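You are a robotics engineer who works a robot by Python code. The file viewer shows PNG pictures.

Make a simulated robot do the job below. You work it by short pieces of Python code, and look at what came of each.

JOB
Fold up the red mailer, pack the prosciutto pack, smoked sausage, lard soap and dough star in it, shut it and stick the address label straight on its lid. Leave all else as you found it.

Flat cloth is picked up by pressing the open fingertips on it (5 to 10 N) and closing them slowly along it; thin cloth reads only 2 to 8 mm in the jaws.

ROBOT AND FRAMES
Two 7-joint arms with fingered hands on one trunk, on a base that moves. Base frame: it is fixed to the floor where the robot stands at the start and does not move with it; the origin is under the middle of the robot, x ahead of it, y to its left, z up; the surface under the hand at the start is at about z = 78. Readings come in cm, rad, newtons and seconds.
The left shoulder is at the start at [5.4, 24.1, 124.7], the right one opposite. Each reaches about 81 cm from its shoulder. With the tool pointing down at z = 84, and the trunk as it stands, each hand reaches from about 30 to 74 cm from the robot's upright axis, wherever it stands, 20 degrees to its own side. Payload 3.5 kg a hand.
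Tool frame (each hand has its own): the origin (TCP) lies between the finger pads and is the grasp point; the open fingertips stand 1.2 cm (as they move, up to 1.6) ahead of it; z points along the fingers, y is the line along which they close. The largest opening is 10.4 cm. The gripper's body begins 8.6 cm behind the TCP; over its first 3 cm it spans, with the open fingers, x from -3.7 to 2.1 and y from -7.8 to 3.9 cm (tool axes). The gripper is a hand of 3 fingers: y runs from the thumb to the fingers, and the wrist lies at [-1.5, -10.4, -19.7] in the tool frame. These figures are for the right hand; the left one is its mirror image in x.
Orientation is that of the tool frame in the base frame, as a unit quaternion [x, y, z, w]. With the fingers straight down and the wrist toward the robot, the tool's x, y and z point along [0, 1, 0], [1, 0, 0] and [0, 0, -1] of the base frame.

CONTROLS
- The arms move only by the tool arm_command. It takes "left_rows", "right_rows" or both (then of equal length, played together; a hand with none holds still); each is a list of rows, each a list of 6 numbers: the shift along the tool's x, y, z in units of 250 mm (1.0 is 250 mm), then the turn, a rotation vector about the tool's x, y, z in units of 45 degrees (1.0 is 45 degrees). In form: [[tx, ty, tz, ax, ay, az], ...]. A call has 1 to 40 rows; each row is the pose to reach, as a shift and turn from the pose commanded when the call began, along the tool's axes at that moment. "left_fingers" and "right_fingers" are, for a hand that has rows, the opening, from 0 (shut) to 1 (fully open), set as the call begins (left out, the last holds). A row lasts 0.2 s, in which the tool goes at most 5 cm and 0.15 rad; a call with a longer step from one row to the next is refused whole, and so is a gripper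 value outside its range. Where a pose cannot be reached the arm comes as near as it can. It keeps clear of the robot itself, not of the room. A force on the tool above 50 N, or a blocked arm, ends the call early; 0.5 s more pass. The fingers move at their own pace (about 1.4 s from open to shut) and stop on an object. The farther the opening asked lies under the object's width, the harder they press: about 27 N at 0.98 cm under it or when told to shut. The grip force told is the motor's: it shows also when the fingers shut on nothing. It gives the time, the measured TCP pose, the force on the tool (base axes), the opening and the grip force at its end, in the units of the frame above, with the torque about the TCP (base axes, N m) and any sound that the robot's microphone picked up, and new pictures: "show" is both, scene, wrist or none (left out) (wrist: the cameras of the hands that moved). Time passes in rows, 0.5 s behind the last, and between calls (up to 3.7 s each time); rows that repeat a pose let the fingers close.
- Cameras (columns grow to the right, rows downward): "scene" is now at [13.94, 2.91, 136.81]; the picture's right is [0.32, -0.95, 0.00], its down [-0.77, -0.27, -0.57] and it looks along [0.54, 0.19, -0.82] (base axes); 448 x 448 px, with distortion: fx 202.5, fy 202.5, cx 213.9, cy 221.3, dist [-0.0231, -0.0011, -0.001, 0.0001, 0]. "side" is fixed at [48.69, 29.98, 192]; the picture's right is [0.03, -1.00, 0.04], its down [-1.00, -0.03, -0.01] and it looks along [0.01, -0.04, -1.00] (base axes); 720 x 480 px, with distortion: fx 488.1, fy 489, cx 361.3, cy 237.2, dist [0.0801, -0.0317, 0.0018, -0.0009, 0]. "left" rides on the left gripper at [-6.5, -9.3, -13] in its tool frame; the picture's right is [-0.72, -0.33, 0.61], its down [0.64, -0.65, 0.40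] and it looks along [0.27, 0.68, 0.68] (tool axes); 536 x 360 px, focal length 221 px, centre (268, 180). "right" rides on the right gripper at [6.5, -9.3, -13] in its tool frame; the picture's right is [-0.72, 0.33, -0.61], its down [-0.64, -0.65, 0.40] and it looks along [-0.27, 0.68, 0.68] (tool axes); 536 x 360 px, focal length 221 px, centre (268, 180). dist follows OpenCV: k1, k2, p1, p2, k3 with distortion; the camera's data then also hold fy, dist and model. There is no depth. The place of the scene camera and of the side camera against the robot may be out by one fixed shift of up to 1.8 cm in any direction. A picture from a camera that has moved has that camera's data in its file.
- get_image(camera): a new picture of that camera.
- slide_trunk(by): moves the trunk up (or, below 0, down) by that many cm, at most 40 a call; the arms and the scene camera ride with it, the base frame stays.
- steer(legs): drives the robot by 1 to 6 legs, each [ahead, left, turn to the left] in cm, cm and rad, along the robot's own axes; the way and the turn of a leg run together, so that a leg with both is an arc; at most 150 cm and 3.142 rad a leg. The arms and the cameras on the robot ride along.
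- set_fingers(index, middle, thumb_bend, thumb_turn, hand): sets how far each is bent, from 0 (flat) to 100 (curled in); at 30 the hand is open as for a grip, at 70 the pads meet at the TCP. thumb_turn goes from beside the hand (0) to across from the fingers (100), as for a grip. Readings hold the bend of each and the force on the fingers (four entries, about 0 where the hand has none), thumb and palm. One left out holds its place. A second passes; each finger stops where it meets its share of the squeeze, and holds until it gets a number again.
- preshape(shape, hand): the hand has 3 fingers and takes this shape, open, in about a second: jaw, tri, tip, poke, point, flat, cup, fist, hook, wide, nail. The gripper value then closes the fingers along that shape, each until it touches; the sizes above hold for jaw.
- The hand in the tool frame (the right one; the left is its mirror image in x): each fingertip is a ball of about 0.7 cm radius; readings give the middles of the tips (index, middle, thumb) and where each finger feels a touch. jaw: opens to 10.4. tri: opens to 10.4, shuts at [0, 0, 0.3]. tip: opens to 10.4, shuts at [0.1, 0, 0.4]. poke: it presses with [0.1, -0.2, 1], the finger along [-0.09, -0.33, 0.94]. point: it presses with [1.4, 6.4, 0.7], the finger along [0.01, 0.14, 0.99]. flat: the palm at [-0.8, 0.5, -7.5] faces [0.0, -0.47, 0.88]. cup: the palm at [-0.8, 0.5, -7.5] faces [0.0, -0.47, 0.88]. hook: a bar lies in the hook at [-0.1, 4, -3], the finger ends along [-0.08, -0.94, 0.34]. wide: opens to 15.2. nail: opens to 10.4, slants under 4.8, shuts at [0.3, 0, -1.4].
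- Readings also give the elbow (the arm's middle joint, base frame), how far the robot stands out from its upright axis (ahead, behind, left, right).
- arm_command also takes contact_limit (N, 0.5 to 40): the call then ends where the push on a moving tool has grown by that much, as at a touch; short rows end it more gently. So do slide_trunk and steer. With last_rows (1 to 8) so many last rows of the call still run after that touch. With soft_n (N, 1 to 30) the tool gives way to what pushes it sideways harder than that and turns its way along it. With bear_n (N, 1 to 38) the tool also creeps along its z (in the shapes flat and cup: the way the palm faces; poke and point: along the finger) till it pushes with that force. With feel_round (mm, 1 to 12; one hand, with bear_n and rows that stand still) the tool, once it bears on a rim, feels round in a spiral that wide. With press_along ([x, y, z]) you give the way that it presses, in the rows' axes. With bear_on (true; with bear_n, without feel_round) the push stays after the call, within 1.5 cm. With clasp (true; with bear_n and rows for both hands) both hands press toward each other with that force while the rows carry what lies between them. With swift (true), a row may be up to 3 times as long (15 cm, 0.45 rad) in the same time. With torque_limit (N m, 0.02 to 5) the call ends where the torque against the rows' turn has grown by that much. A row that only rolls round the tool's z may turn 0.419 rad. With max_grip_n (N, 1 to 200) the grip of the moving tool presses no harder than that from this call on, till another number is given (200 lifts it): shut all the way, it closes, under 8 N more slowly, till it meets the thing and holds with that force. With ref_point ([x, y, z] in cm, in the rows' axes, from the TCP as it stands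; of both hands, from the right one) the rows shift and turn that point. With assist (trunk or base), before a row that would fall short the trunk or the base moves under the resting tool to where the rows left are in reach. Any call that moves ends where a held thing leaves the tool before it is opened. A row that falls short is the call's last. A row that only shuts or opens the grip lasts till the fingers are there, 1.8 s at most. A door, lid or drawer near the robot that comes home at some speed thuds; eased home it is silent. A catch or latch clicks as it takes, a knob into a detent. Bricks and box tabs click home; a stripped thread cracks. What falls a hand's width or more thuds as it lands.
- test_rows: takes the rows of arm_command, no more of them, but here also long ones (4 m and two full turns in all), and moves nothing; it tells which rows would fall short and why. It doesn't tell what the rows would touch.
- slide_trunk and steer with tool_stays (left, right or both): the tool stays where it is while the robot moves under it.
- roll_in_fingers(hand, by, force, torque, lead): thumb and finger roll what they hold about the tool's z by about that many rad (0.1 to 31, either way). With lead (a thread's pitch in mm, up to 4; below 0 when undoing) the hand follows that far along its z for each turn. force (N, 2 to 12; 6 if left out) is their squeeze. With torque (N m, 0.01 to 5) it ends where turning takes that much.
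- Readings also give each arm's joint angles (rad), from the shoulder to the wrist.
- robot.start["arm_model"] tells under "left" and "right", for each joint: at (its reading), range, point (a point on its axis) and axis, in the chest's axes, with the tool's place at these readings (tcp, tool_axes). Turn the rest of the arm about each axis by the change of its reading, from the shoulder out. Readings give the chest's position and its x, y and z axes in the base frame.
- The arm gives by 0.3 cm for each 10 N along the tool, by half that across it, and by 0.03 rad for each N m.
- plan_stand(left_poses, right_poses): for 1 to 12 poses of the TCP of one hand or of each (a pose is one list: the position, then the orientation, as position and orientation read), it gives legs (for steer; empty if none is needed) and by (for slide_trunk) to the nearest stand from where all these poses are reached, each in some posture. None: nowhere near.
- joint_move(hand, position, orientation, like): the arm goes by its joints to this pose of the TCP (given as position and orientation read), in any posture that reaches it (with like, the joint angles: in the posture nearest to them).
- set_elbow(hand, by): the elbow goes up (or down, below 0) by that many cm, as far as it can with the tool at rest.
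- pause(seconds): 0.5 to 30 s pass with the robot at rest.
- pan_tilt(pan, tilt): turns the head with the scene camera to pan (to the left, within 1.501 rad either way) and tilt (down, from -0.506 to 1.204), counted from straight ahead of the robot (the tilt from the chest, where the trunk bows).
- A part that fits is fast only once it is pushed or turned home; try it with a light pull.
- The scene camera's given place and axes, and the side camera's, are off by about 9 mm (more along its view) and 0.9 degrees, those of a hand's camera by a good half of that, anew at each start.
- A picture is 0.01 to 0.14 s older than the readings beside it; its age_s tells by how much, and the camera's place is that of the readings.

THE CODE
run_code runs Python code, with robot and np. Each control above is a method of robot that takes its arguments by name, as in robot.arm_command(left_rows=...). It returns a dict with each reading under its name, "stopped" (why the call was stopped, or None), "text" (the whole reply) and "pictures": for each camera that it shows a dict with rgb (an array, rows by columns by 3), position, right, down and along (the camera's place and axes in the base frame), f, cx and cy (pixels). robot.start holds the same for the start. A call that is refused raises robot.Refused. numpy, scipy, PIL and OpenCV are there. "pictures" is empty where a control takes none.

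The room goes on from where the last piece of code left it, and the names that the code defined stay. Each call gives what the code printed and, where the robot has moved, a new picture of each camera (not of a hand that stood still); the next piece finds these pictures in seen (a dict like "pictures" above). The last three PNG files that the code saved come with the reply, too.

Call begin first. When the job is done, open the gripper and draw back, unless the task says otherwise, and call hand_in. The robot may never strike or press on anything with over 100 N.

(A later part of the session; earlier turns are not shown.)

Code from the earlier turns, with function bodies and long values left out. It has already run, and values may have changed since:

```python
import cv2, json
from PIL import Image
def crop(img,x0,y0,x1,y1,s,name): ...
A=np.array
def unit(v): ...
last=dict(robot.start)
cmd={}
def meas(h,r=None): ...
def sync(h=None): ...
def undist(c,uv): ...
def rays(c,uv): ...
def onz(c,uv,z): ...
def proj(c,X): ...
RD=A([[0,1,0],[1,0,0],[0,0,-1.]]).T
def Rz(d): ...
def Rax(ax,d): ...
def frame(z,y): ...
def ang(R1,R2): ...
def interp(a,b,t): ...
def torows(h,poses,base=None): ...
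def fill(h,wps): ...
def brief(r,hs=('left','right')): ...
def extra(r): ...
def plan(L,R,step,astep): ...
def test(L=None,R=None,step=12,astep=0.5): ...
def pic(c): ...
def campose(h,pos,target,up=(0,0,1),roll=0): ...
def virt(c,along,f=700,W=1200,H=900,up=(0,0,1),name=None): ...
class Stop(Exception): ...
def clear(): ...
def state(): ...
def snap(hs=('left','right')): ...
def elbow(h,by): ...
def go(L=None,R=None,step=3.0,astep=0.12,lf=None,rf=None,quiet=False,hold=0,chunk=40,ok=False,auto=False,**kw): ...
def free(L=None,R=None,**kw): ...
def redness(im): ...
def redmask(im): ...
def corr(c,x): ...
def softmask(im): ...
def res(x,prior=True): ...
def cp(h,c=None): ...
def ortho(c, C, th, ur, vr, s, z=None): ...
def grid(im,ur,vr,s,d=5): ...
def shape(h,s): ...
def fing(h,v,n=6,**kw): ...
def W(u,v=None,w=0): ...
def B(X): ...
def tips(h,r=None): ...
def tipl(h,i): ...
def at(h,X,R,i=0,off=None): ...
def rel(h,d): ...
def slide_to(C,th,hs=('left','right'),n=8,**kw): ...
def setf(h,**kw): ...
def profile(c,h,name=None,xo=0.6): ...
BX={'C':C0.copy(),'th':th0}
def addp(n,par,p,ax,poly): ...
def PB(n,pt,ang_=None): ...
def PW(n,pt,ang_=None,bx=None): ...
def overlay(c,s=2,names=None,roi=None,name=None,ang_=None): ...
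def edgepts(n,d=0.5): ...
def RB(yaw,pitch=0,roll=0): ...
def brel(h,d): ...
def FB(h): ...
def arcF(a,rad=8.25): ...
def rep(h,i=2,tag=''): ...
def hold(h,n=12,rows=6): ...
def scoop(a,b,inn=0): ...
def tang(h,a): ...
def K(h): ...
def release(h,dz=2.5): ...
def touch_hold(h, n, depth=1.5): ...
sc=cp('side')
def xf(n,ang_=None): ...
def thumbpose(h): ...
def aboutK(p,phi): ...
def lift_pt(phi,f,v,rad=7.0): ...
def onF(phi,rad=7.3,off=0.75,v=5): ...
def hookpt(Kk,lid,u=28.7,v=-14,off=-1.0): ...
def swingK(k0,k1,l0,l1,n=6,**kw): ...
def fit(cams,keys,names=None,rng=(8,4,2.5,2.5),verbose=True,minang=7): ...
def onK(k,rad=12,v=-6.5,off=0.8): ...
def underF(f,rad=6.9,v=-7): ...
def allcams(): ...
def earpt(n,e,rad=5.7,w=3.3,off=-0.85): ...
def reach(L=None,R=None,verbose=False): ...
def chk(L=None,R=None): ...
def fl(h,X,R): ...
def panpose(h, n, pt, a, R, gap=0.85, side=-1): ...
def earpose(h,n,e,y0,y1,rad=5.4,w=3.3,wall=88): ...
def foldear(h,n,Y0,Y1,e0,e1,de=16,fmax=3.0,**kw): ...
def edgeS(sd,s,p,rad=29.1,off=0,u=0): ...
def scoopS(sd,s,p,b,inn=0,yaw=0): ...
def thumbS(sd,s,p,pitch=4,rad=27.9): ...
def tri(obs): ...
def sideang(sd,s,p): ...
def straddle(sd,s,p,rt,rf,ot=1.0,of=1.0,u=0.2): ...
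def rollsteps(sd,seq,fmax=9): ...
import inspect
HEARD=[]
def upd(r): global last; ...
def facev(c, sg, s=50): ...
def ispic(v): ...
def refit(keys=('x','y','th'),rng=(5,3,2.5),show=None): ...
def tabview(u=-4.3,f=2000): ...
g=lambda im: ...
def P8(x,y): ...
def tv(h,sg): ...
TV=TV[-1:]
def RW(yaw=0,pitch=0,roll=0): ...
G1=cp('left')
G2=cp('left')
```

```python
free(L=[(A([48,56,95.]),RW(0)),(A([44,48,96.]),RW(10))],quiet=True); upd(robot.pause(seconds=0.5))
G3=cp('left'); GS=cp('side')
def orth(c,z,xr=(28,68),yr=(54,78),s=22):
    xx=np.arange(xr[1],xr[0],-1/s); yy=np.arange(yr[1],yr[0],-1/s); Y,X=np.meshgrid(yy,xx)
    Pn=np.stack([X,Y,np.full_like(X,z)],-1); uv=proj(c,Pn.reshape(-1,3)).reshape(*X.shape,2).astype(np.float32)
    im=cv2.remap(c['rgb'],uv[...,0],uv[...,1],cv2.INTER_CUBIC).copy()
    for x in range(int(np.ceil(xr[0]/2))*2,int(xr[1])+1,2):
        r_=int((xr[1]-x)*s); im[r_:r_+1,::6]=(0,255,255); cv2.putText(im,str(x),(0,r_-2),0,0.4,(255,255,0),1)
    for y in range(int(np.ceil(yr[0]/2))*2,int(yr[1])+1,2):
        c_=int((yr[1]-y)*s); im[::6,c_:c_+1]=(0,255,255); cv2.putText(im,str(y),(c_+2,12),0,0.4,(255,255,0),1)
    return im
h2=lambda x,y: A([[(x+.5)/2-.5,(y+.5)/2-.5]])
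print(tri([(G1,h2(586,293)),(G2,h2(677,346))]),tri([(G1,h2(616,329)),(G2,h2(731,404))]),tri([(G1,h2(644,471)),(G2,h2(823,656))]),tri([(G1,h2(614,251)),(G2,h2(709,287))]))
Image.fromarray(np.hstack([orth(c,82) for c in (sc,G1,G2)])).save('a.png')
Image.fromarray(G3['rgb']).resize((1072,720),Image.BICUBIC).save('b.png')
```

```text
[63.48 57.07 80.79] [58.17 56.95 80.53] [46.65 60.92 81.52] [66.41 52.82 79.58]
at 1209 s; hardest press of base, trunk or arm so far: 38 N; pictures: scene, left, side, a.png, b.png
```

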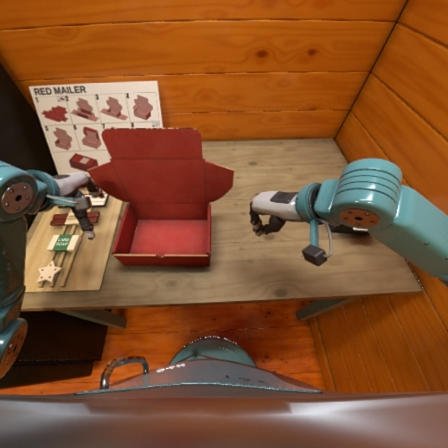

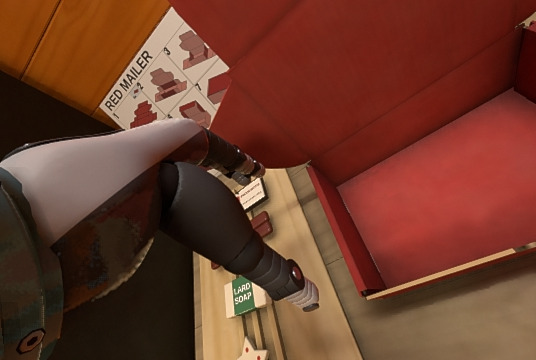

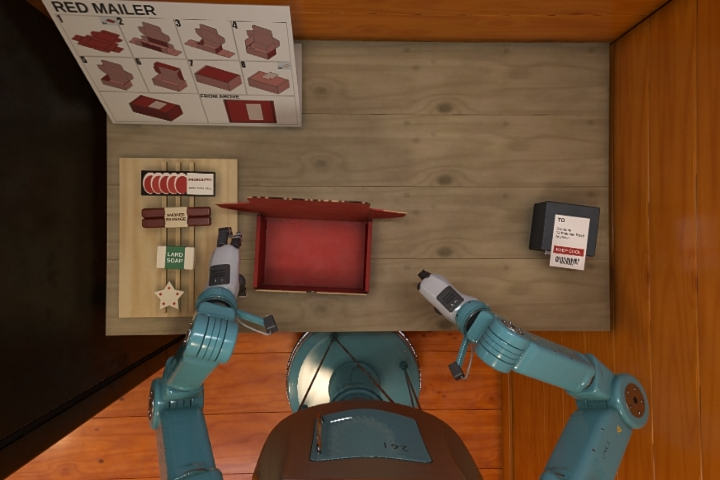

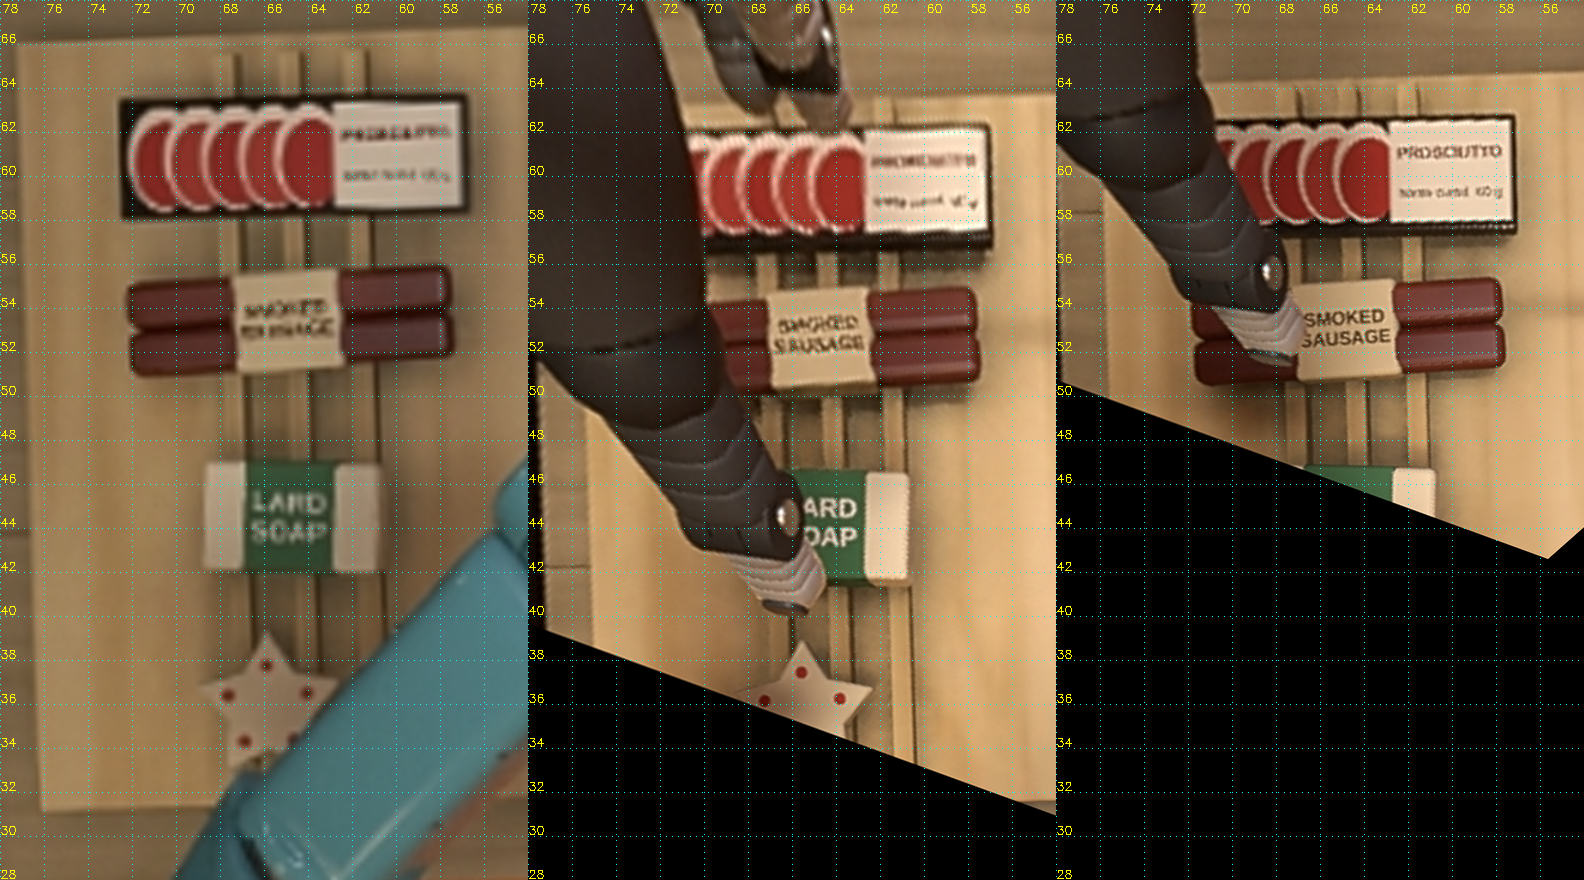

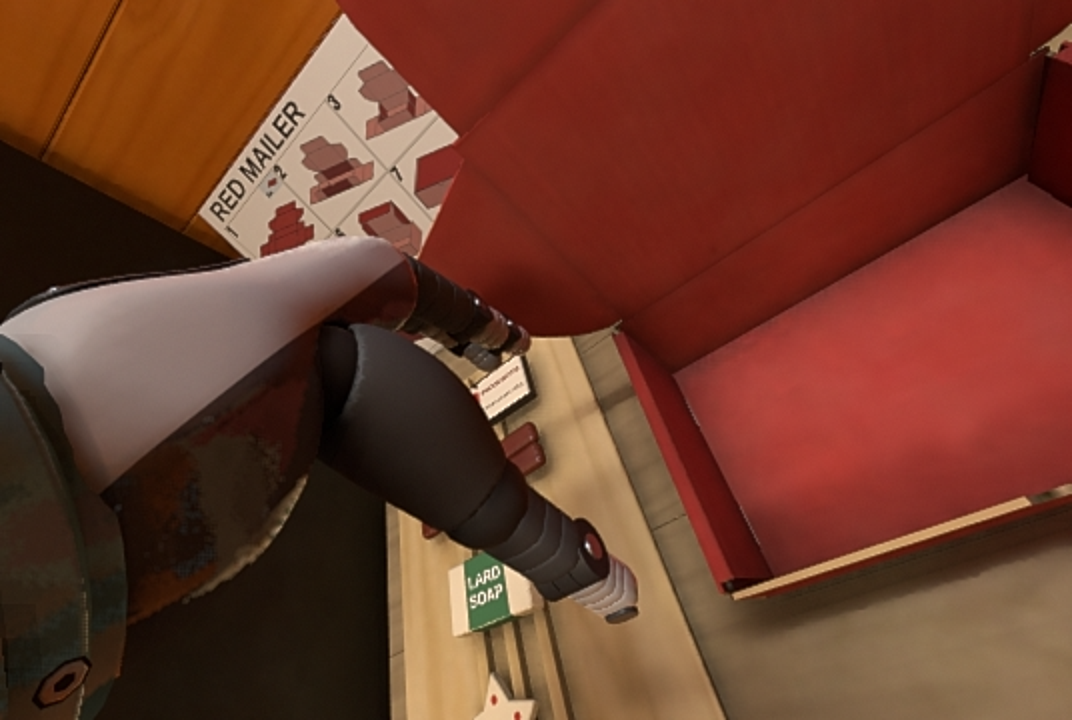

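```python
free(L=[(A([44,56,94.]),RW(10)),(A([50,62,90.]),RW(20,15))],quiet=True); upd(robot.pause(seconds=0.5))
G4=cp('left'); print(G4['position']); state()
Image.fromarray(G4['rgb']).resize((1608,1080),Image.BICUBIC).save('a.png')
Image.fromarray(np.hstack([orth(c,81) for c in (GS,G4,G3)])).save('b.png')
```

```text
[40.05 51.97 99.98]
left [50.06 62.06 89.93] z [ 0.24  0.09 -0.97] y [0.91 0.33 0.25] elb [9.76, 60.65, 94.51] q [0.12, 0.487, 0.131, 2.089, 0.155, -1.267, 0.452] jaw 10.26
right [39.86 10.15 94.15] z [ 0.    0.01 -1.  ] y [0.72 0.69 0.01] elb [21.95, -21.74, 103.59] q [0.731, 0.78, -0.789, 2.36, 0.833, -1.395, 0.412] jaw 0.0
clear [14.38  6.92] chest [5.1, 22.1, 121.38]
at 1213 s; hardest press of base, trunk or arm so far: 38 N; pictures: scene, left, side, a.png, b.png
```

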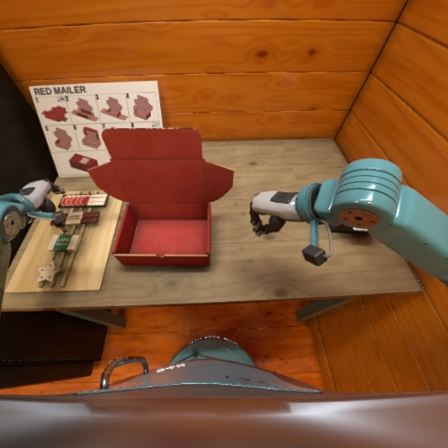

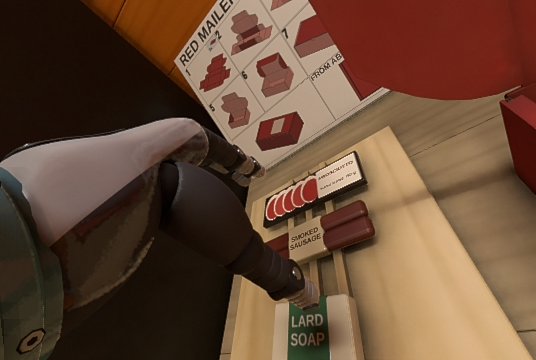

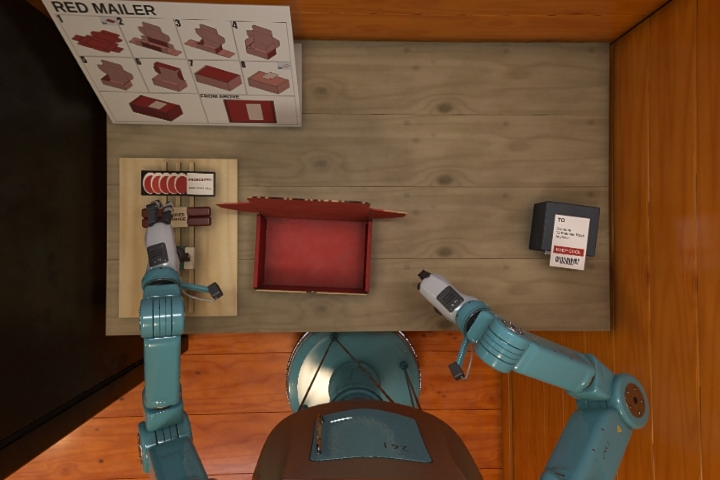

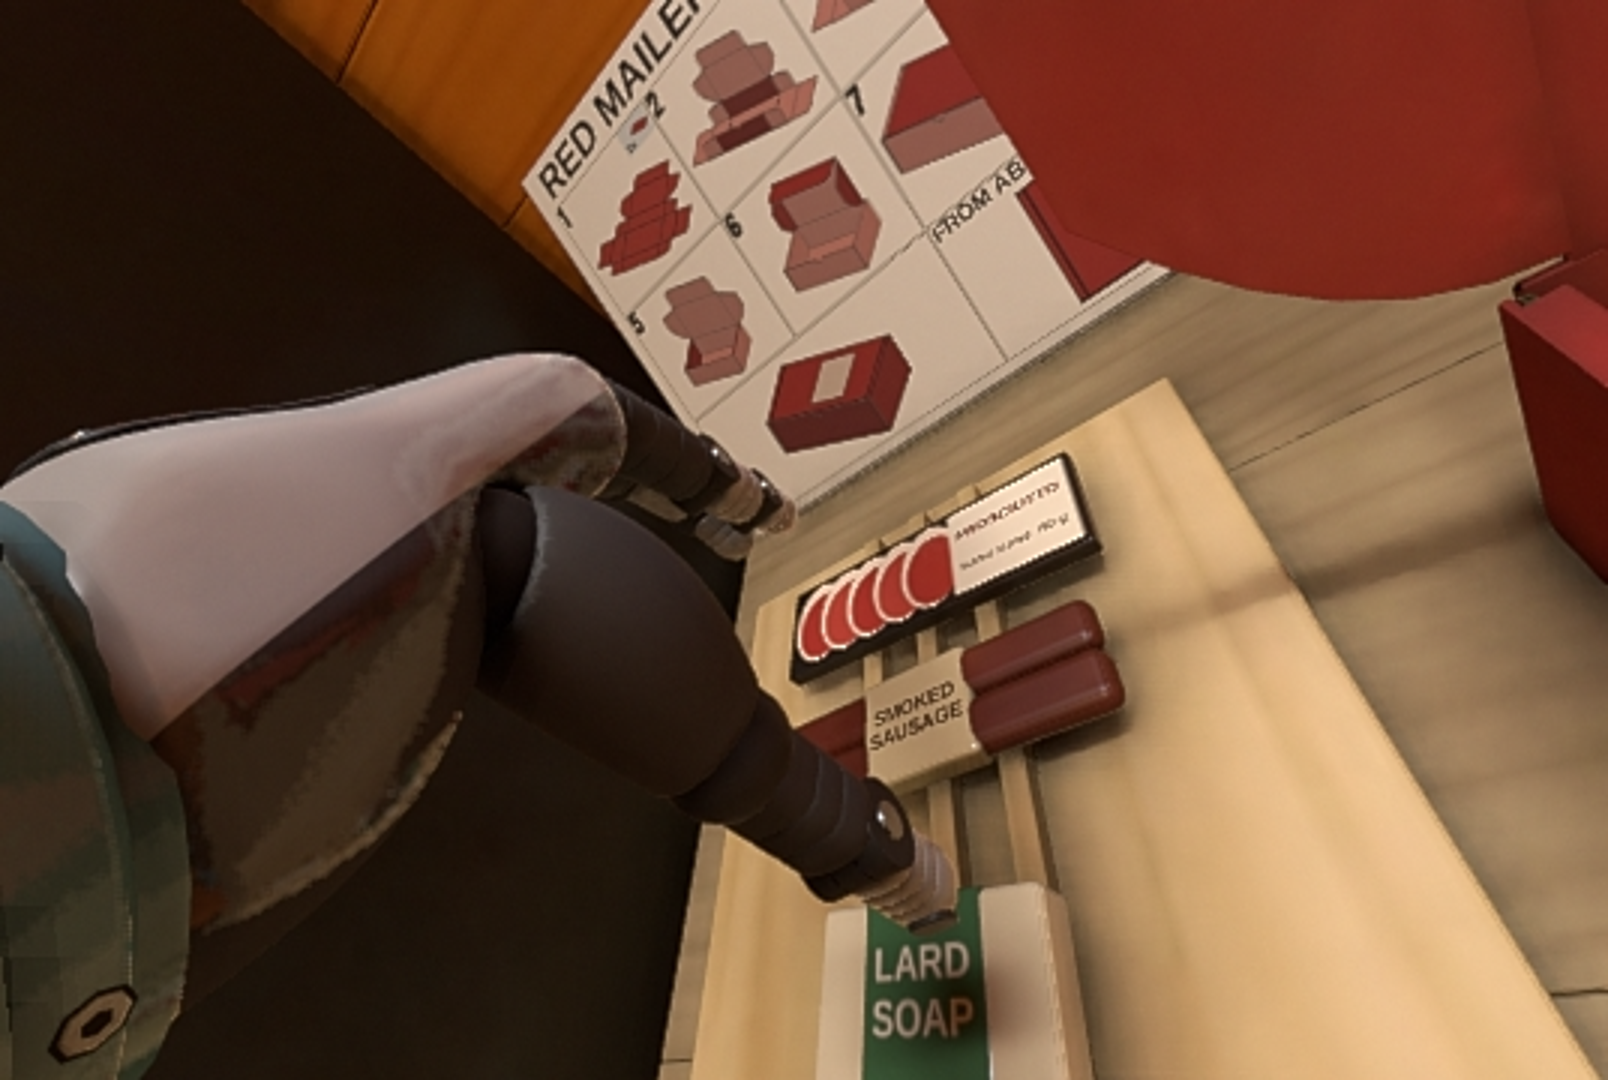

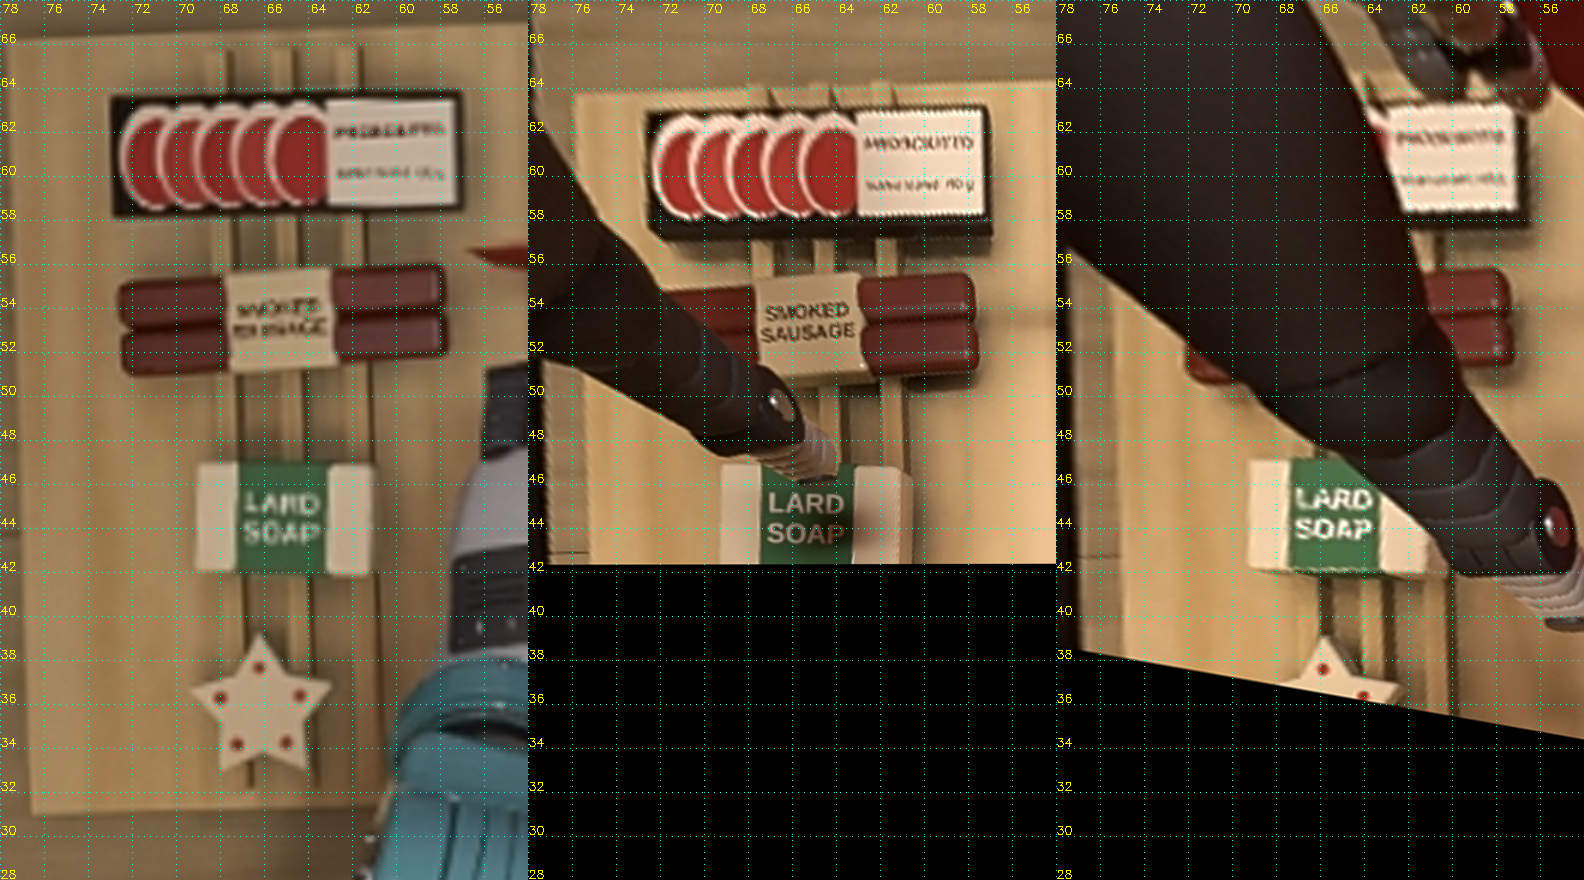

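```python
fing('left',0.61,n=4)
PP=A([60.9,65.1,83.0])
chk(L=[(A([58,65,90.]),RW(1)),(PP-[0,0,2.5],RW(1))])
free(L=[(A([59,65,89.]),RW(1))],quiet=True)
go(L=[(PP,RW(1))],step=1.2,hold=3); state(); print(tips('left'))
c=cp('left'); Image.fromarray(c['rgb']).resize((1072,720),Image.BICUBIC).save('a.png')
Image.fromarray(np.hstack([orth(c,80.6,xr=(50,68),yr=(54,76),s=36)])).save('b.png')
```

```text
left 0.61 bend [46.0, 45.0, 46.0, 99.0] tips [[-0.62, 3.92, 0.36], [1.04, 3.8, 0.4], [0.0, -3.95, 0.22]] w 6.34 g 0.0 F [0.3, 0.3, -0.7] ff [0.0, 0.1, 0.0, 0.1, 0.0, 0.0]
t=1218.2 | L p=[60.96 65.07 82.92] F=[ 0.3 -0.3  0.5] w=6.34 ff=[0.  0.  0.1 0.1 0.  0. ]
left [60.96 65.07 82.92] z [-0.  0. -1.] y [ 1.    0.02 -0.  ] elb [22.88, 61.58, 100.62] q [0.672, 0.552, -0.112, 1.182, 0.595, -1.091, -0.106] jaw 6.34
right [39.87 10.15 94.15] z [ 0.    0.01 -1.  ] y [0.72 0.69 0.01] elb [21.95, -21.74, 103.59] q [0.731, 0.78, -0.789, 2.36, 0.833, -1.395, 0.412] jaw 0.0
clear [11.18  6.92] chest [5.1, 22.1, 121.38]
[[64.89 64.52 82.54]
 [64.74 66.18 82.51]
 [57.01 65.   82.72]]
at 1218 s; hardest press of base, trunk or arm so far: 38 N; pictures: scene, left, side, a.png, b.png
```

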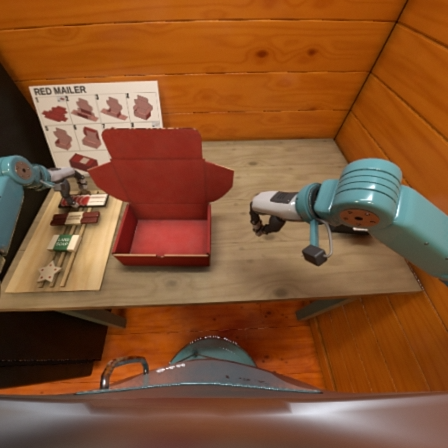

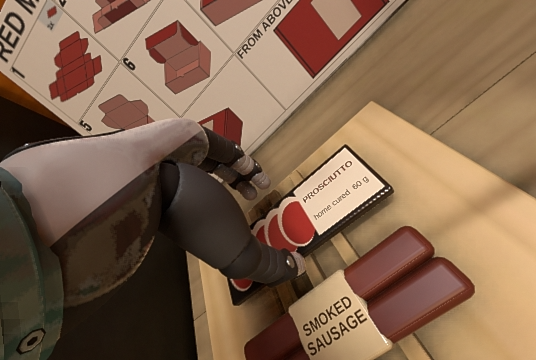

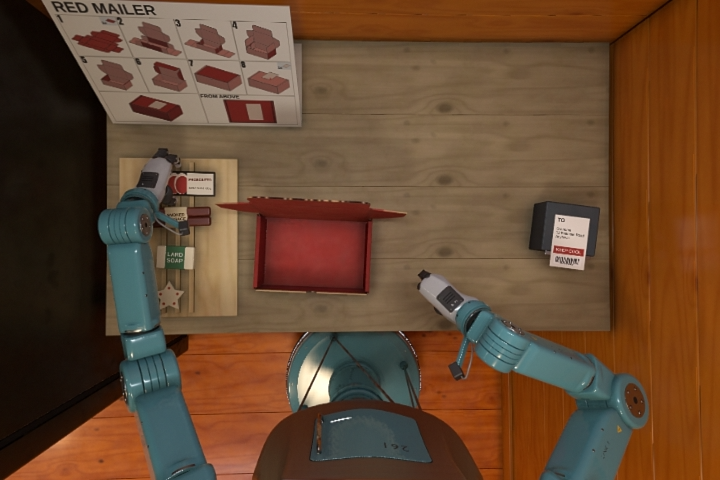

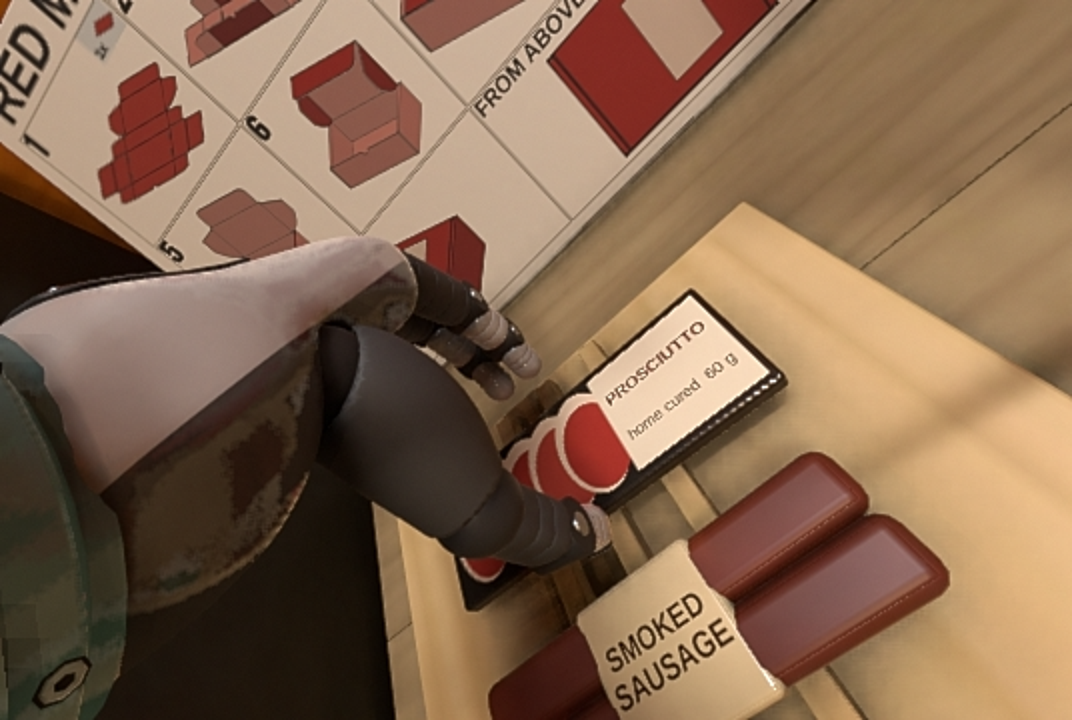

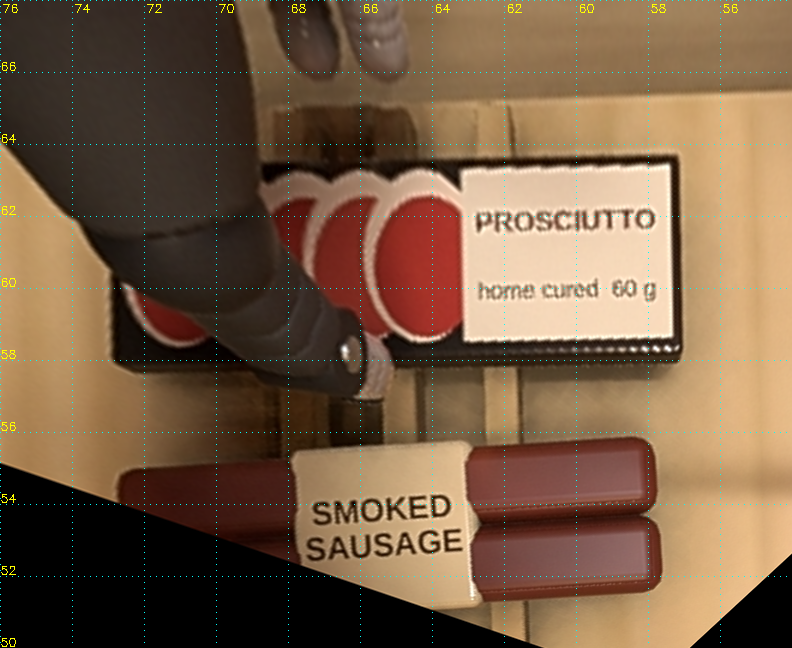

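```python
r=go(L=[(A([60.9,65.1,80.2]),RW(1))],step=0.15,contact_limit=2.5)
print(tips('left'),last['left_finger forces'],last['left_touch'])
```

```text
t=1221.9 STOP:stopped in row 16 (left hand): the force on the tool changed by as much as was asked; the commanded pose now lies on the row's line, as far along as the tool got | L p=[61.02 65.1  80.9 ] F=[-0.3 -1.   1.1] w=6.34 ff=[0.1 1.5 0.1 0.  0.  0. ] ERR 0.71/0.004
   > stopped in row 16 (left hand): the force on the tool changed by as much as was asked; the commanded pose now lies on the row's line, as far along as the tool got
[[64.95 64.55 80.53]
 [64.8  66.21 80.49]
 [56.98 65.08 80.66]] [0.1, 1.5, 0.1, 0.0, 0.0, 0.0] [None, [0.73, 3.93, 1.17], None]
at 1222 s; hardest press of base, trunk or arm so far: 38 N; pictures: scene, left, side
```

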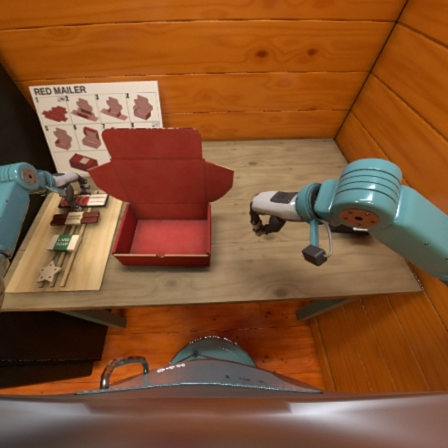

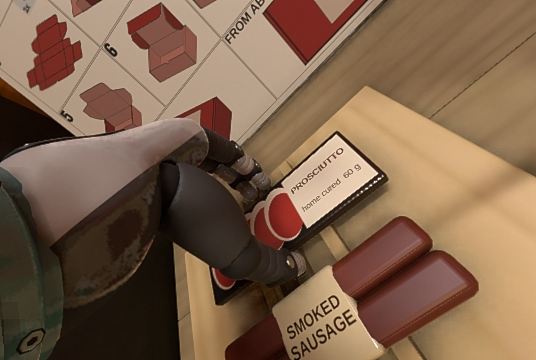

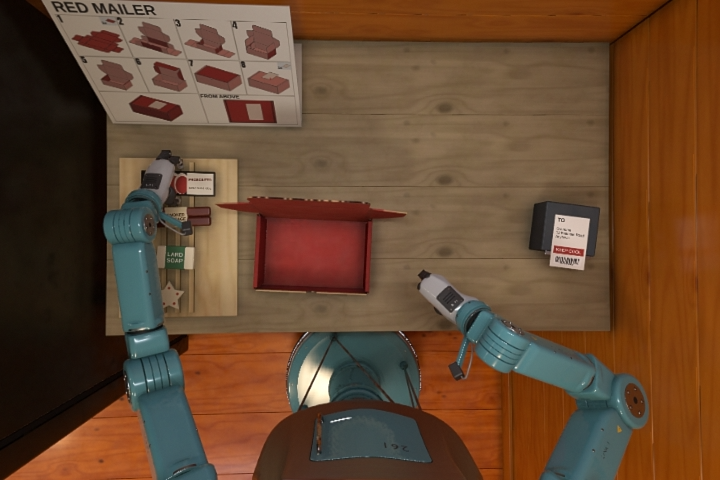

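```python
go(L=[(A([60.95,65.1,81.1]),RW(1,2))],step=0.2,hold=2,quiet=True)
r=go(L=[(A([60.95,65.1,80.3]),RW(1,2))],step=0.08,contact_limit=2.5,quiet=True)
print(tips('left'),last['left_finger forces'],last['left_touch'])
fing('left',0.0,n=8,max_grip_n=10,ok=True)
print(tips('left'),last['left_touch'])
go(L=[rel('left',[0,0,0]) if False else (cmd['left'][0]+[0,0,2],cmd['left'][1])],step=0.4,hold=3,ok=True)
print(last['left_touch'],last['left_finger forces'])
```

```text
t=1224.6 STOP:stopped in row 6 (left hand): the force on the tool changed by as much as was asked; the commanded pose now lies on the row's line, as far along as the tool got | L p=[60.83 65.13 81.02] F=[0.7 0.7 1.4] w=6.34 ff=[0.  0.  0.1 0.  0.5 0.1] ERR 0.73/0.005
   > stopped in row 6 (left hand): the force on the tool changed by as much as was asked; the commanded pose now lies on the row's line, as far along as the tool got
[[64.77 64.58 80.78]
 [64.62 66.23 80.74]
 [56.8  65.11 80.64]] [0.0, 0.0, 0.1, 0.0, 0.5, 0.1] [None, None, [-0.35, -4.4, 1.21]]
left 0.0 bend [51.0, 51.0, 51.0, 100.0] tips [[-0.68, 3.21, 0.42], [1.12, 3.15, 0.33], [-0.02, -3.3, 0.38]] w 5.03 g 10.6 F [0.1, 0.1, 1.3] ff [6.5, 3.6, 0.0, 0.0, 9.4, 0.0]
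[[64.23 64.4  80.71]
 [64.14 66.2  80.79]
 [57.72 64.94 80.53]] [[-0.67, 2.68, 0.43], [1.14, 2.71, 0.51], [-0.03, -2.91, 0.22]]
t=1229.0 | L p=[60.95 65.19 82.9 ] F=[ 0.  -0.4 -0.6] w=4.44 ff=[6.  4.9 0.  0.1 9.4 0. ]
[[-1.01, 2.87, 1.18], [1.45, 2.88, 1.25], [-0.03, -2.66, 0.45]] [6.0, 4.9, 0.0, 0.1, 9.4, 0.0]
at 1229 s; hardest press of base, trunk or arm so far: 38 N; pictures: scene, left, side
```

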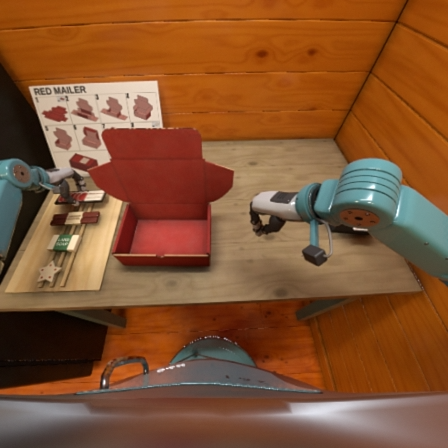

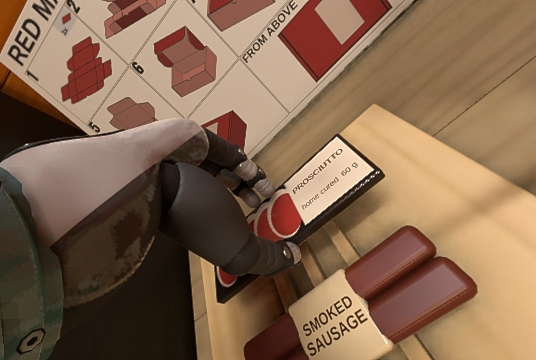

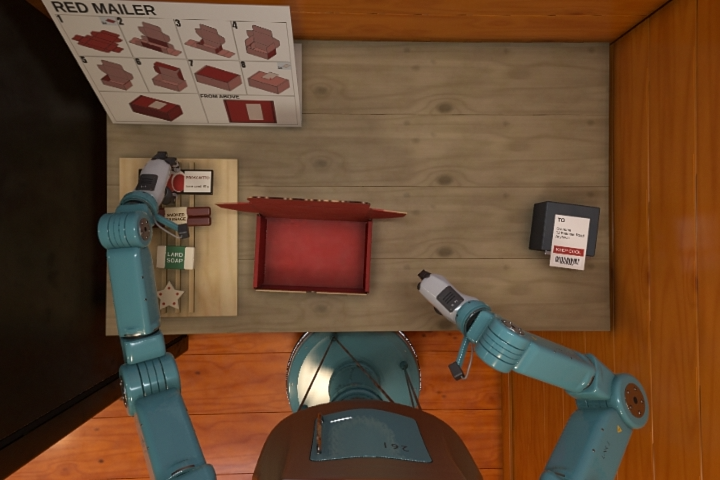

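```python
go(L=[(A([63.5,64.1,82.3]),RW(1,0))],step=0.3,hold=2,ok=True); print(last['left_touch'])
r=go(L=[(A([63.5,64.1,80.6]),RW(1,0))],step=0.1,contact_limit=2.0,quiet=True)
print(tips('left'),last['left_finger forces'],last['left_touch'])
fing('left',0.63,n=5,ok=True)
go(L=[(A([63.5,64.1,82.5]),RW(1,0))],step=0.5,hold=3,quiet=True)
c=cp('left'); Image.fromarray(np.hstack([orth(c,80.6,xr=(52,70),yr=(54,76),s=36)])).save('b.png')
```

```text
t=1231.5 | L p=[63.47 63.99 82.19] F=[-0.7 -0.6 -0.7] w=4.44 ff=[5.9 4.7 0.1 0.  9.5 0. ]
[[-0.98, 2.93, 1.21], [1.44, 2.88, 1.2], [-0.02, -2.52, 0.41]]
t=1234.0 STOP:stopped in row 10 (left hand): the force on the tool changed by as much as was asked; the commanded pose now lies on the row's line, as far along as the tool got | L p=[63.53 63.92 81.6 ] F=[-0.4  0.2  0.7] w=4.45 ff=[4.6 5.5 0.  0.1 9.4 0.1] ERR 1.02/0.008
   > stopped in row 10 (left hand): the force on the tool changed by as much as was asked; the commanded pose now lies on the row's line, as far along as the tool got
[[66.34 63.36 81.3 ]
 [66.57 65.02 81.18]
 [60.47 63.8  81.25]] [4.6, 5.5, 0.0, 0.1, 9.4, 0.1] [[-1.03, 2.95, 1.13], [1.33, 2.91, 1.14], [0.0, -2.66, 0.43]]
left 0.63 bend [44.0, 45.0, 45.0, 99.0] tips [[-0.56, 4.01, 0.41], [1.13, 3.94, 0.38], [-0.01, -4.1, 0.34]] w 6.53 g 0.0 F [-0.4, 0.3, 0.0] ff [0.0, 0.1, 0.0, 0.0, 0.0, 0.0]
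at 1237 s; hardest press of base, trunk or arm so far: 38 N; pictures: scene, left, side, b.png
```

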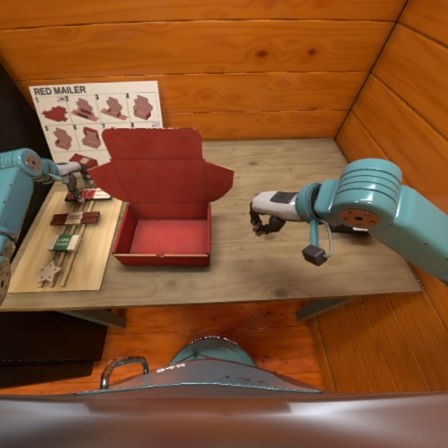

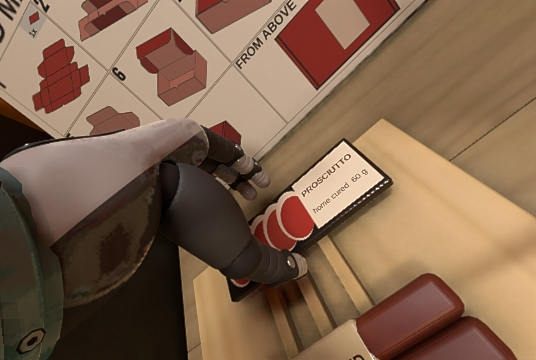

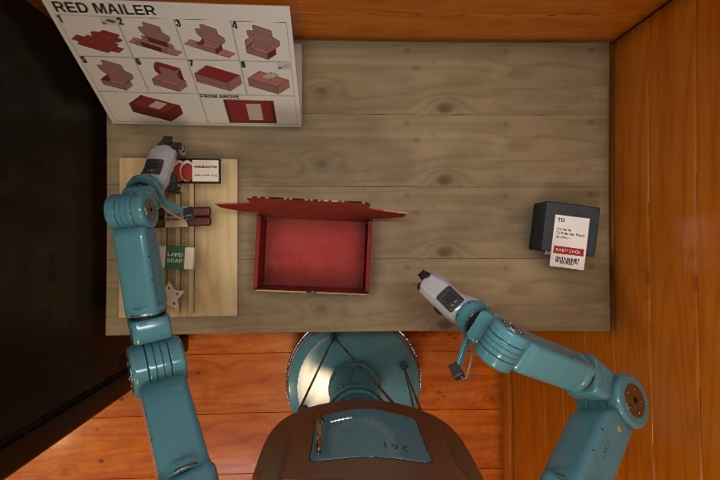

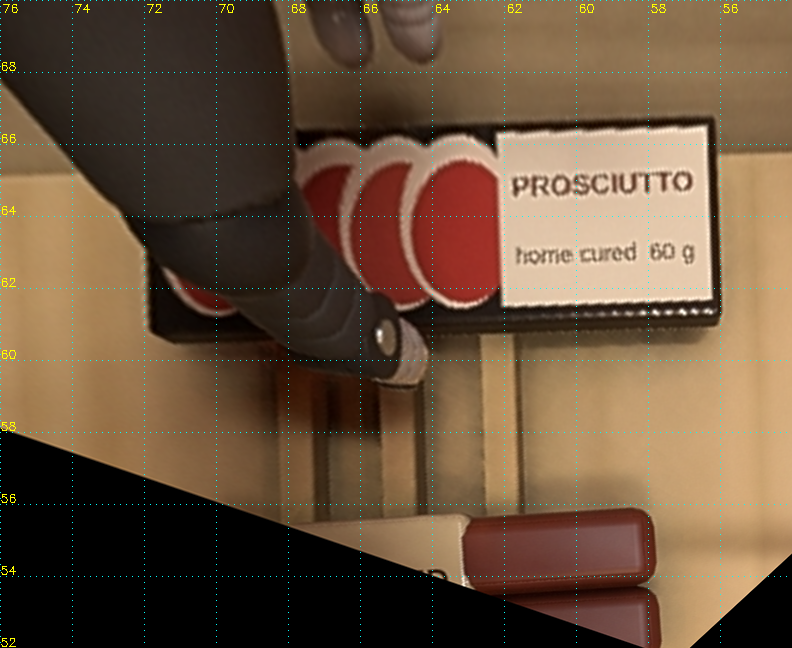

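```python
go(L=[(A([63.8,63.85,82.0]),RW(1.5,0))],step=0.3,hold=2,quiet=True)
r=go(L=[(A([63.8,63.85,80.45]),RW(1.5,0))],step=0.12,contact_limit=2.5,hold=2)
print(tips('left'),last['left_finger forces'],last['left_touch'])
fing('left',0.0,n=8,max_grip_n=10,ok=True)
print(tips('left'),last['left_touch'])
go(L=[(cmd['left'][0]+[0,0,2],cmd['left'][1])],step=0.4,hold=3,ok=True)
print(last['left_touch'],last['left_finger forces'])
```

```text
t=1241.5 | L p=[63.71 64.11 80.57] F=[ 0.2  0.4 -0.2] w=6.53 ff=[0.  0.  0.1 0.  0.  0. ] ERR 0.30/0.005
[[67.73 63.66 80.14]
 [67.61 65.35 80.17]
 [59.61 63.98 80.25]] [0.0, 0.0, 0.1, 0.0, 0.0, 0.0] [[-1.03, 2.95, 1.13], [1.33, 2.91, 1.14], [0.0, -2.66, 0.43]]
left 0.0 bend [51.0, 51.0, 50.0, 100.0] tips [[-0.59, 3.07, 0.43], [1.12, 3.21, 0.35], [-0.1, -3.46, 0.34]] w 4.99 g 10.1 F [-0.6, 0.6, -0.3] ff [5.9, 3.3, 0.0, 0.0, 9.5, 0.0]
[[66.79 63.62 80.11]
 [66.89 65.33 80.19]
 [60.25 63.92 80.24]] [[-0.62, 2.67, 0.42], [1.09, 2.68, 0.43], [-0.1, -3.0, 0.26]]
t=1245.6 | L p=[63.88 64.08 82.37] F=[ 0.5 -0.6 -1.3] w=4.98 ff=[ 6.3  3.9  0.1  0.  10.3  0. ]
[[-0.67, 2.64, 0.42], [1.16, 2.66, 0.36], [0.01, -2.86, 0.3]] [6.3, 3.9, 0.1, 0.0, 10.3, 0.0]
at 1246 s; hardest press of base, trunk or arm so far: 38 N; pictures: scene, left, side
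```

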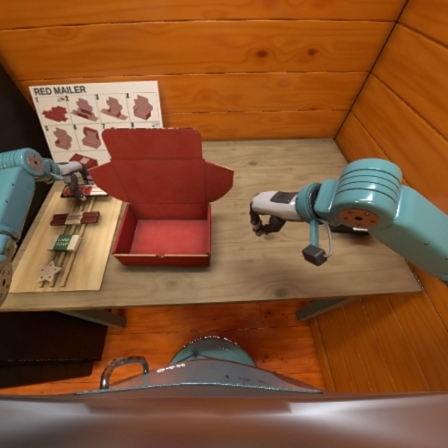

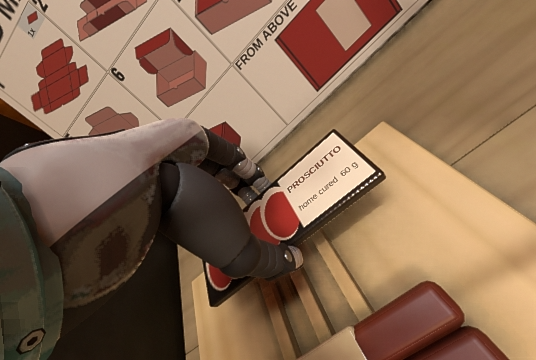

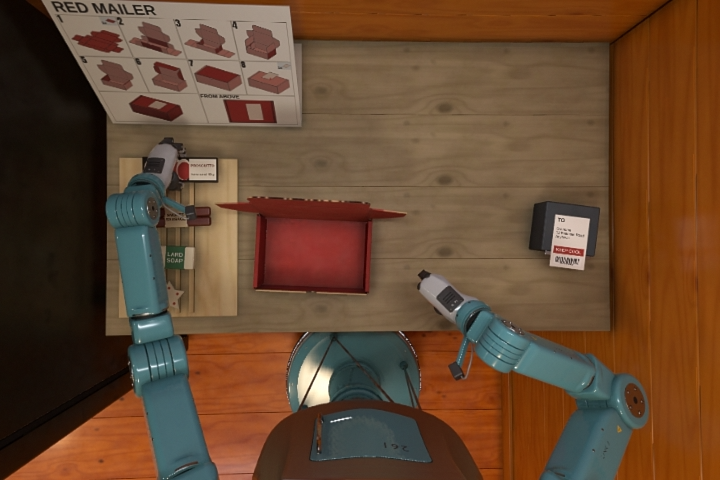

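```python
def carry(pts,**kw):
    kw.setdefault('step',2.0); kw.setdefault('quiet',True); kw.setdefault('chunk',4)
    return free(L=pts,**kw)
carry([(A([62,64,88.]),RW(1.5)),(A([46,62,92.]),RW(0))])
refit()
carry([(W(0,10,13.5),RB(0)),(W(1.5,0,12.5),RB(0))]); upd(robot.pause(seconds=0.5))
state(); print(last['left_touch'],last['left_finger forces'])
overlay(cp('left'),2,name='a.png')
```

```text
fit x=46.41(0.1) y=34.43(0.1) th=-1.38(0.4) n 309 med 0.47
left [47.93 34.23 90.88] z [-0.01  0.   -1.  ] y [ 1.   -0.02 -0.01] elb [21.19, 52.04, 94.62] q [0.524, 0.237, -0.562, 2.1, 0.075, -1.766, 0.602] jaw 4.93
right [39.86 10.16 94.15] z [ 0.    0.01 -1.  ] y [0.72 0.69 0.01] elb [21.95, -21.74, 103.59] q [0.731, 0.78, -0.789, 2.36, 0.833, -1.395, 0.412] jaw 0.0
clear [23.18  6.92] chest [5.1, 22.1, 121.38]
[[-0.6, 2.71, 0.42], [1.12, 2.7, 0.49], [-0.01, -2.86, 0.26]] [6.2, 4.0, 0.0, 0.1, 10.2, 0.1]
at 1255 s; hardest press of base, trunk or arm so far: 38 N; pictures: scene, left, side, a.png
```

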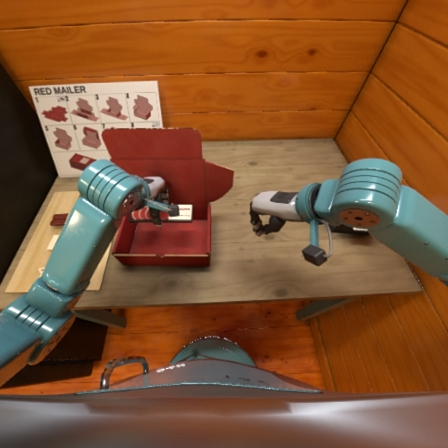

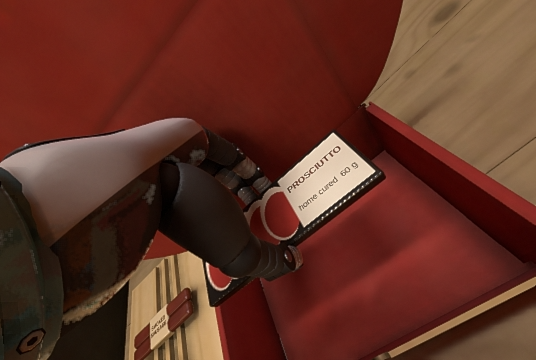

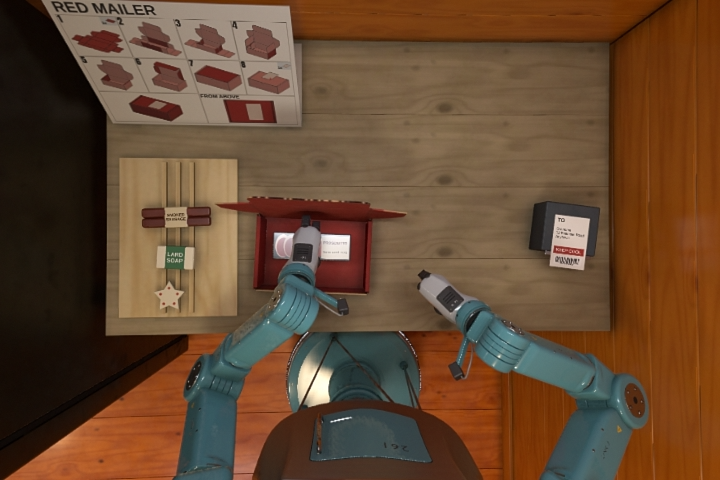

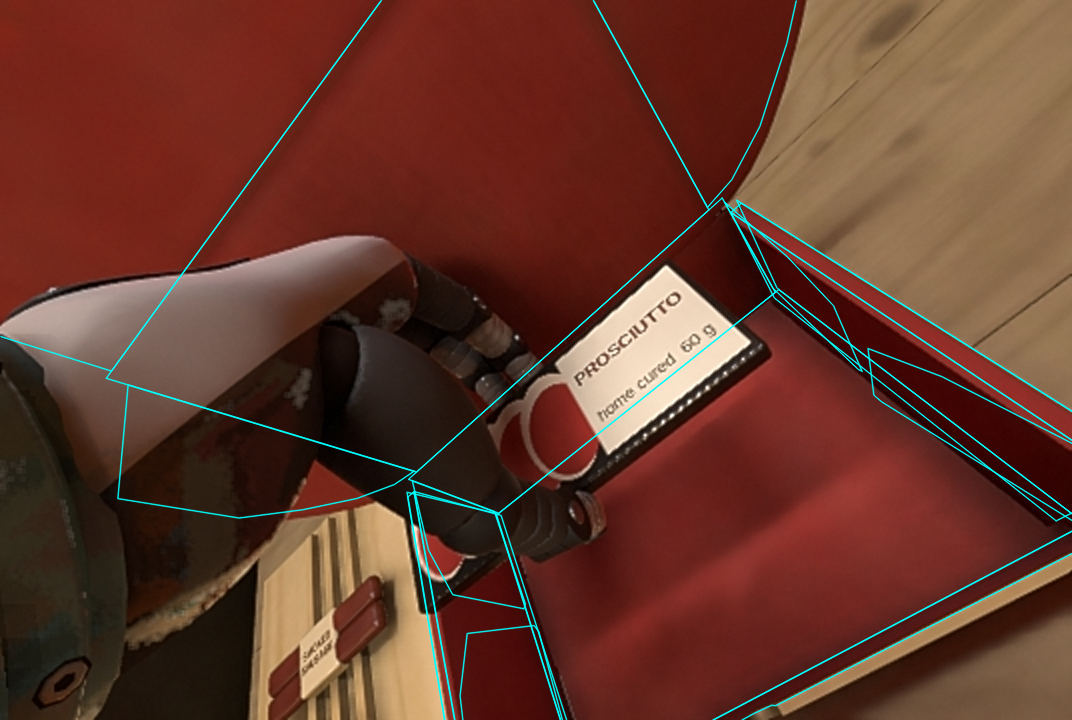

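```python
go(L=[(W(1.8,0,3.0),RB(0))],step=1.0,hold=1); 
r=go(L=[(W(1.8,0,0.9),RB(0))],step=0.15,contact_limit=2.0,quiet=True); print(B(tips('left')),last['left_finger forces'])
fing('left',0.57,n=5,ok=True)
go(L=[(W(1.8,0,3),RB(0))],step=0.4,quiet=True)
go(L=[(W(1.0,0,13),RB(0))],step=1.5,hold=2,quiet=True)
c=cp('left')
```

```text
t=1257.2 | L p=[48.24 34.24 81.52] F=[ 0.1  0.3 -0.7] w=4.99 ff=[5.8 4.1 0.  0.1 9.7 0. ]
t=1260.6 STOP:stopped in row 14 (left hand): the force on the tool changed by as much as was asked; the commanded pose now lies on the row's line, as far along as the tool got | L p=[48.28 34.46 79.42] F=[-0.4  0.1  1.1] w=4.99 ff=[6.1 5.2 0.  0.1 9.6 0. ] ERR 0.42/0.007
   > stopped in row 14 (left hand): the force on the tool changed by as much as was asked; the commanded pose now lies on the row's line, as far along as the tool got
[[ 5.05 -0.25  0.71]
 [ 4.9   1.44  0.64]
 [-1.65  0.23  0.84]] [6.1, 5.2, 0.0, 0.1, 9.6, 0.0]
left 0.57 bend [48.0, 47.0, 46.0, 99.0] tips [[-0.66, 3.6, 0.45], [1.05, 3.66, 0.45], [0.01, -3.82, 0.29]] w 6.05 g 0.1 F [-0.5, -0.2, 0.2] ff [0.0, 0.1, 0.0, 0.0, 0.0, 0.0]
at 1266 s; hardest press of base, trunk or arm so far: 38 N; pictures: scene, left, side
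```

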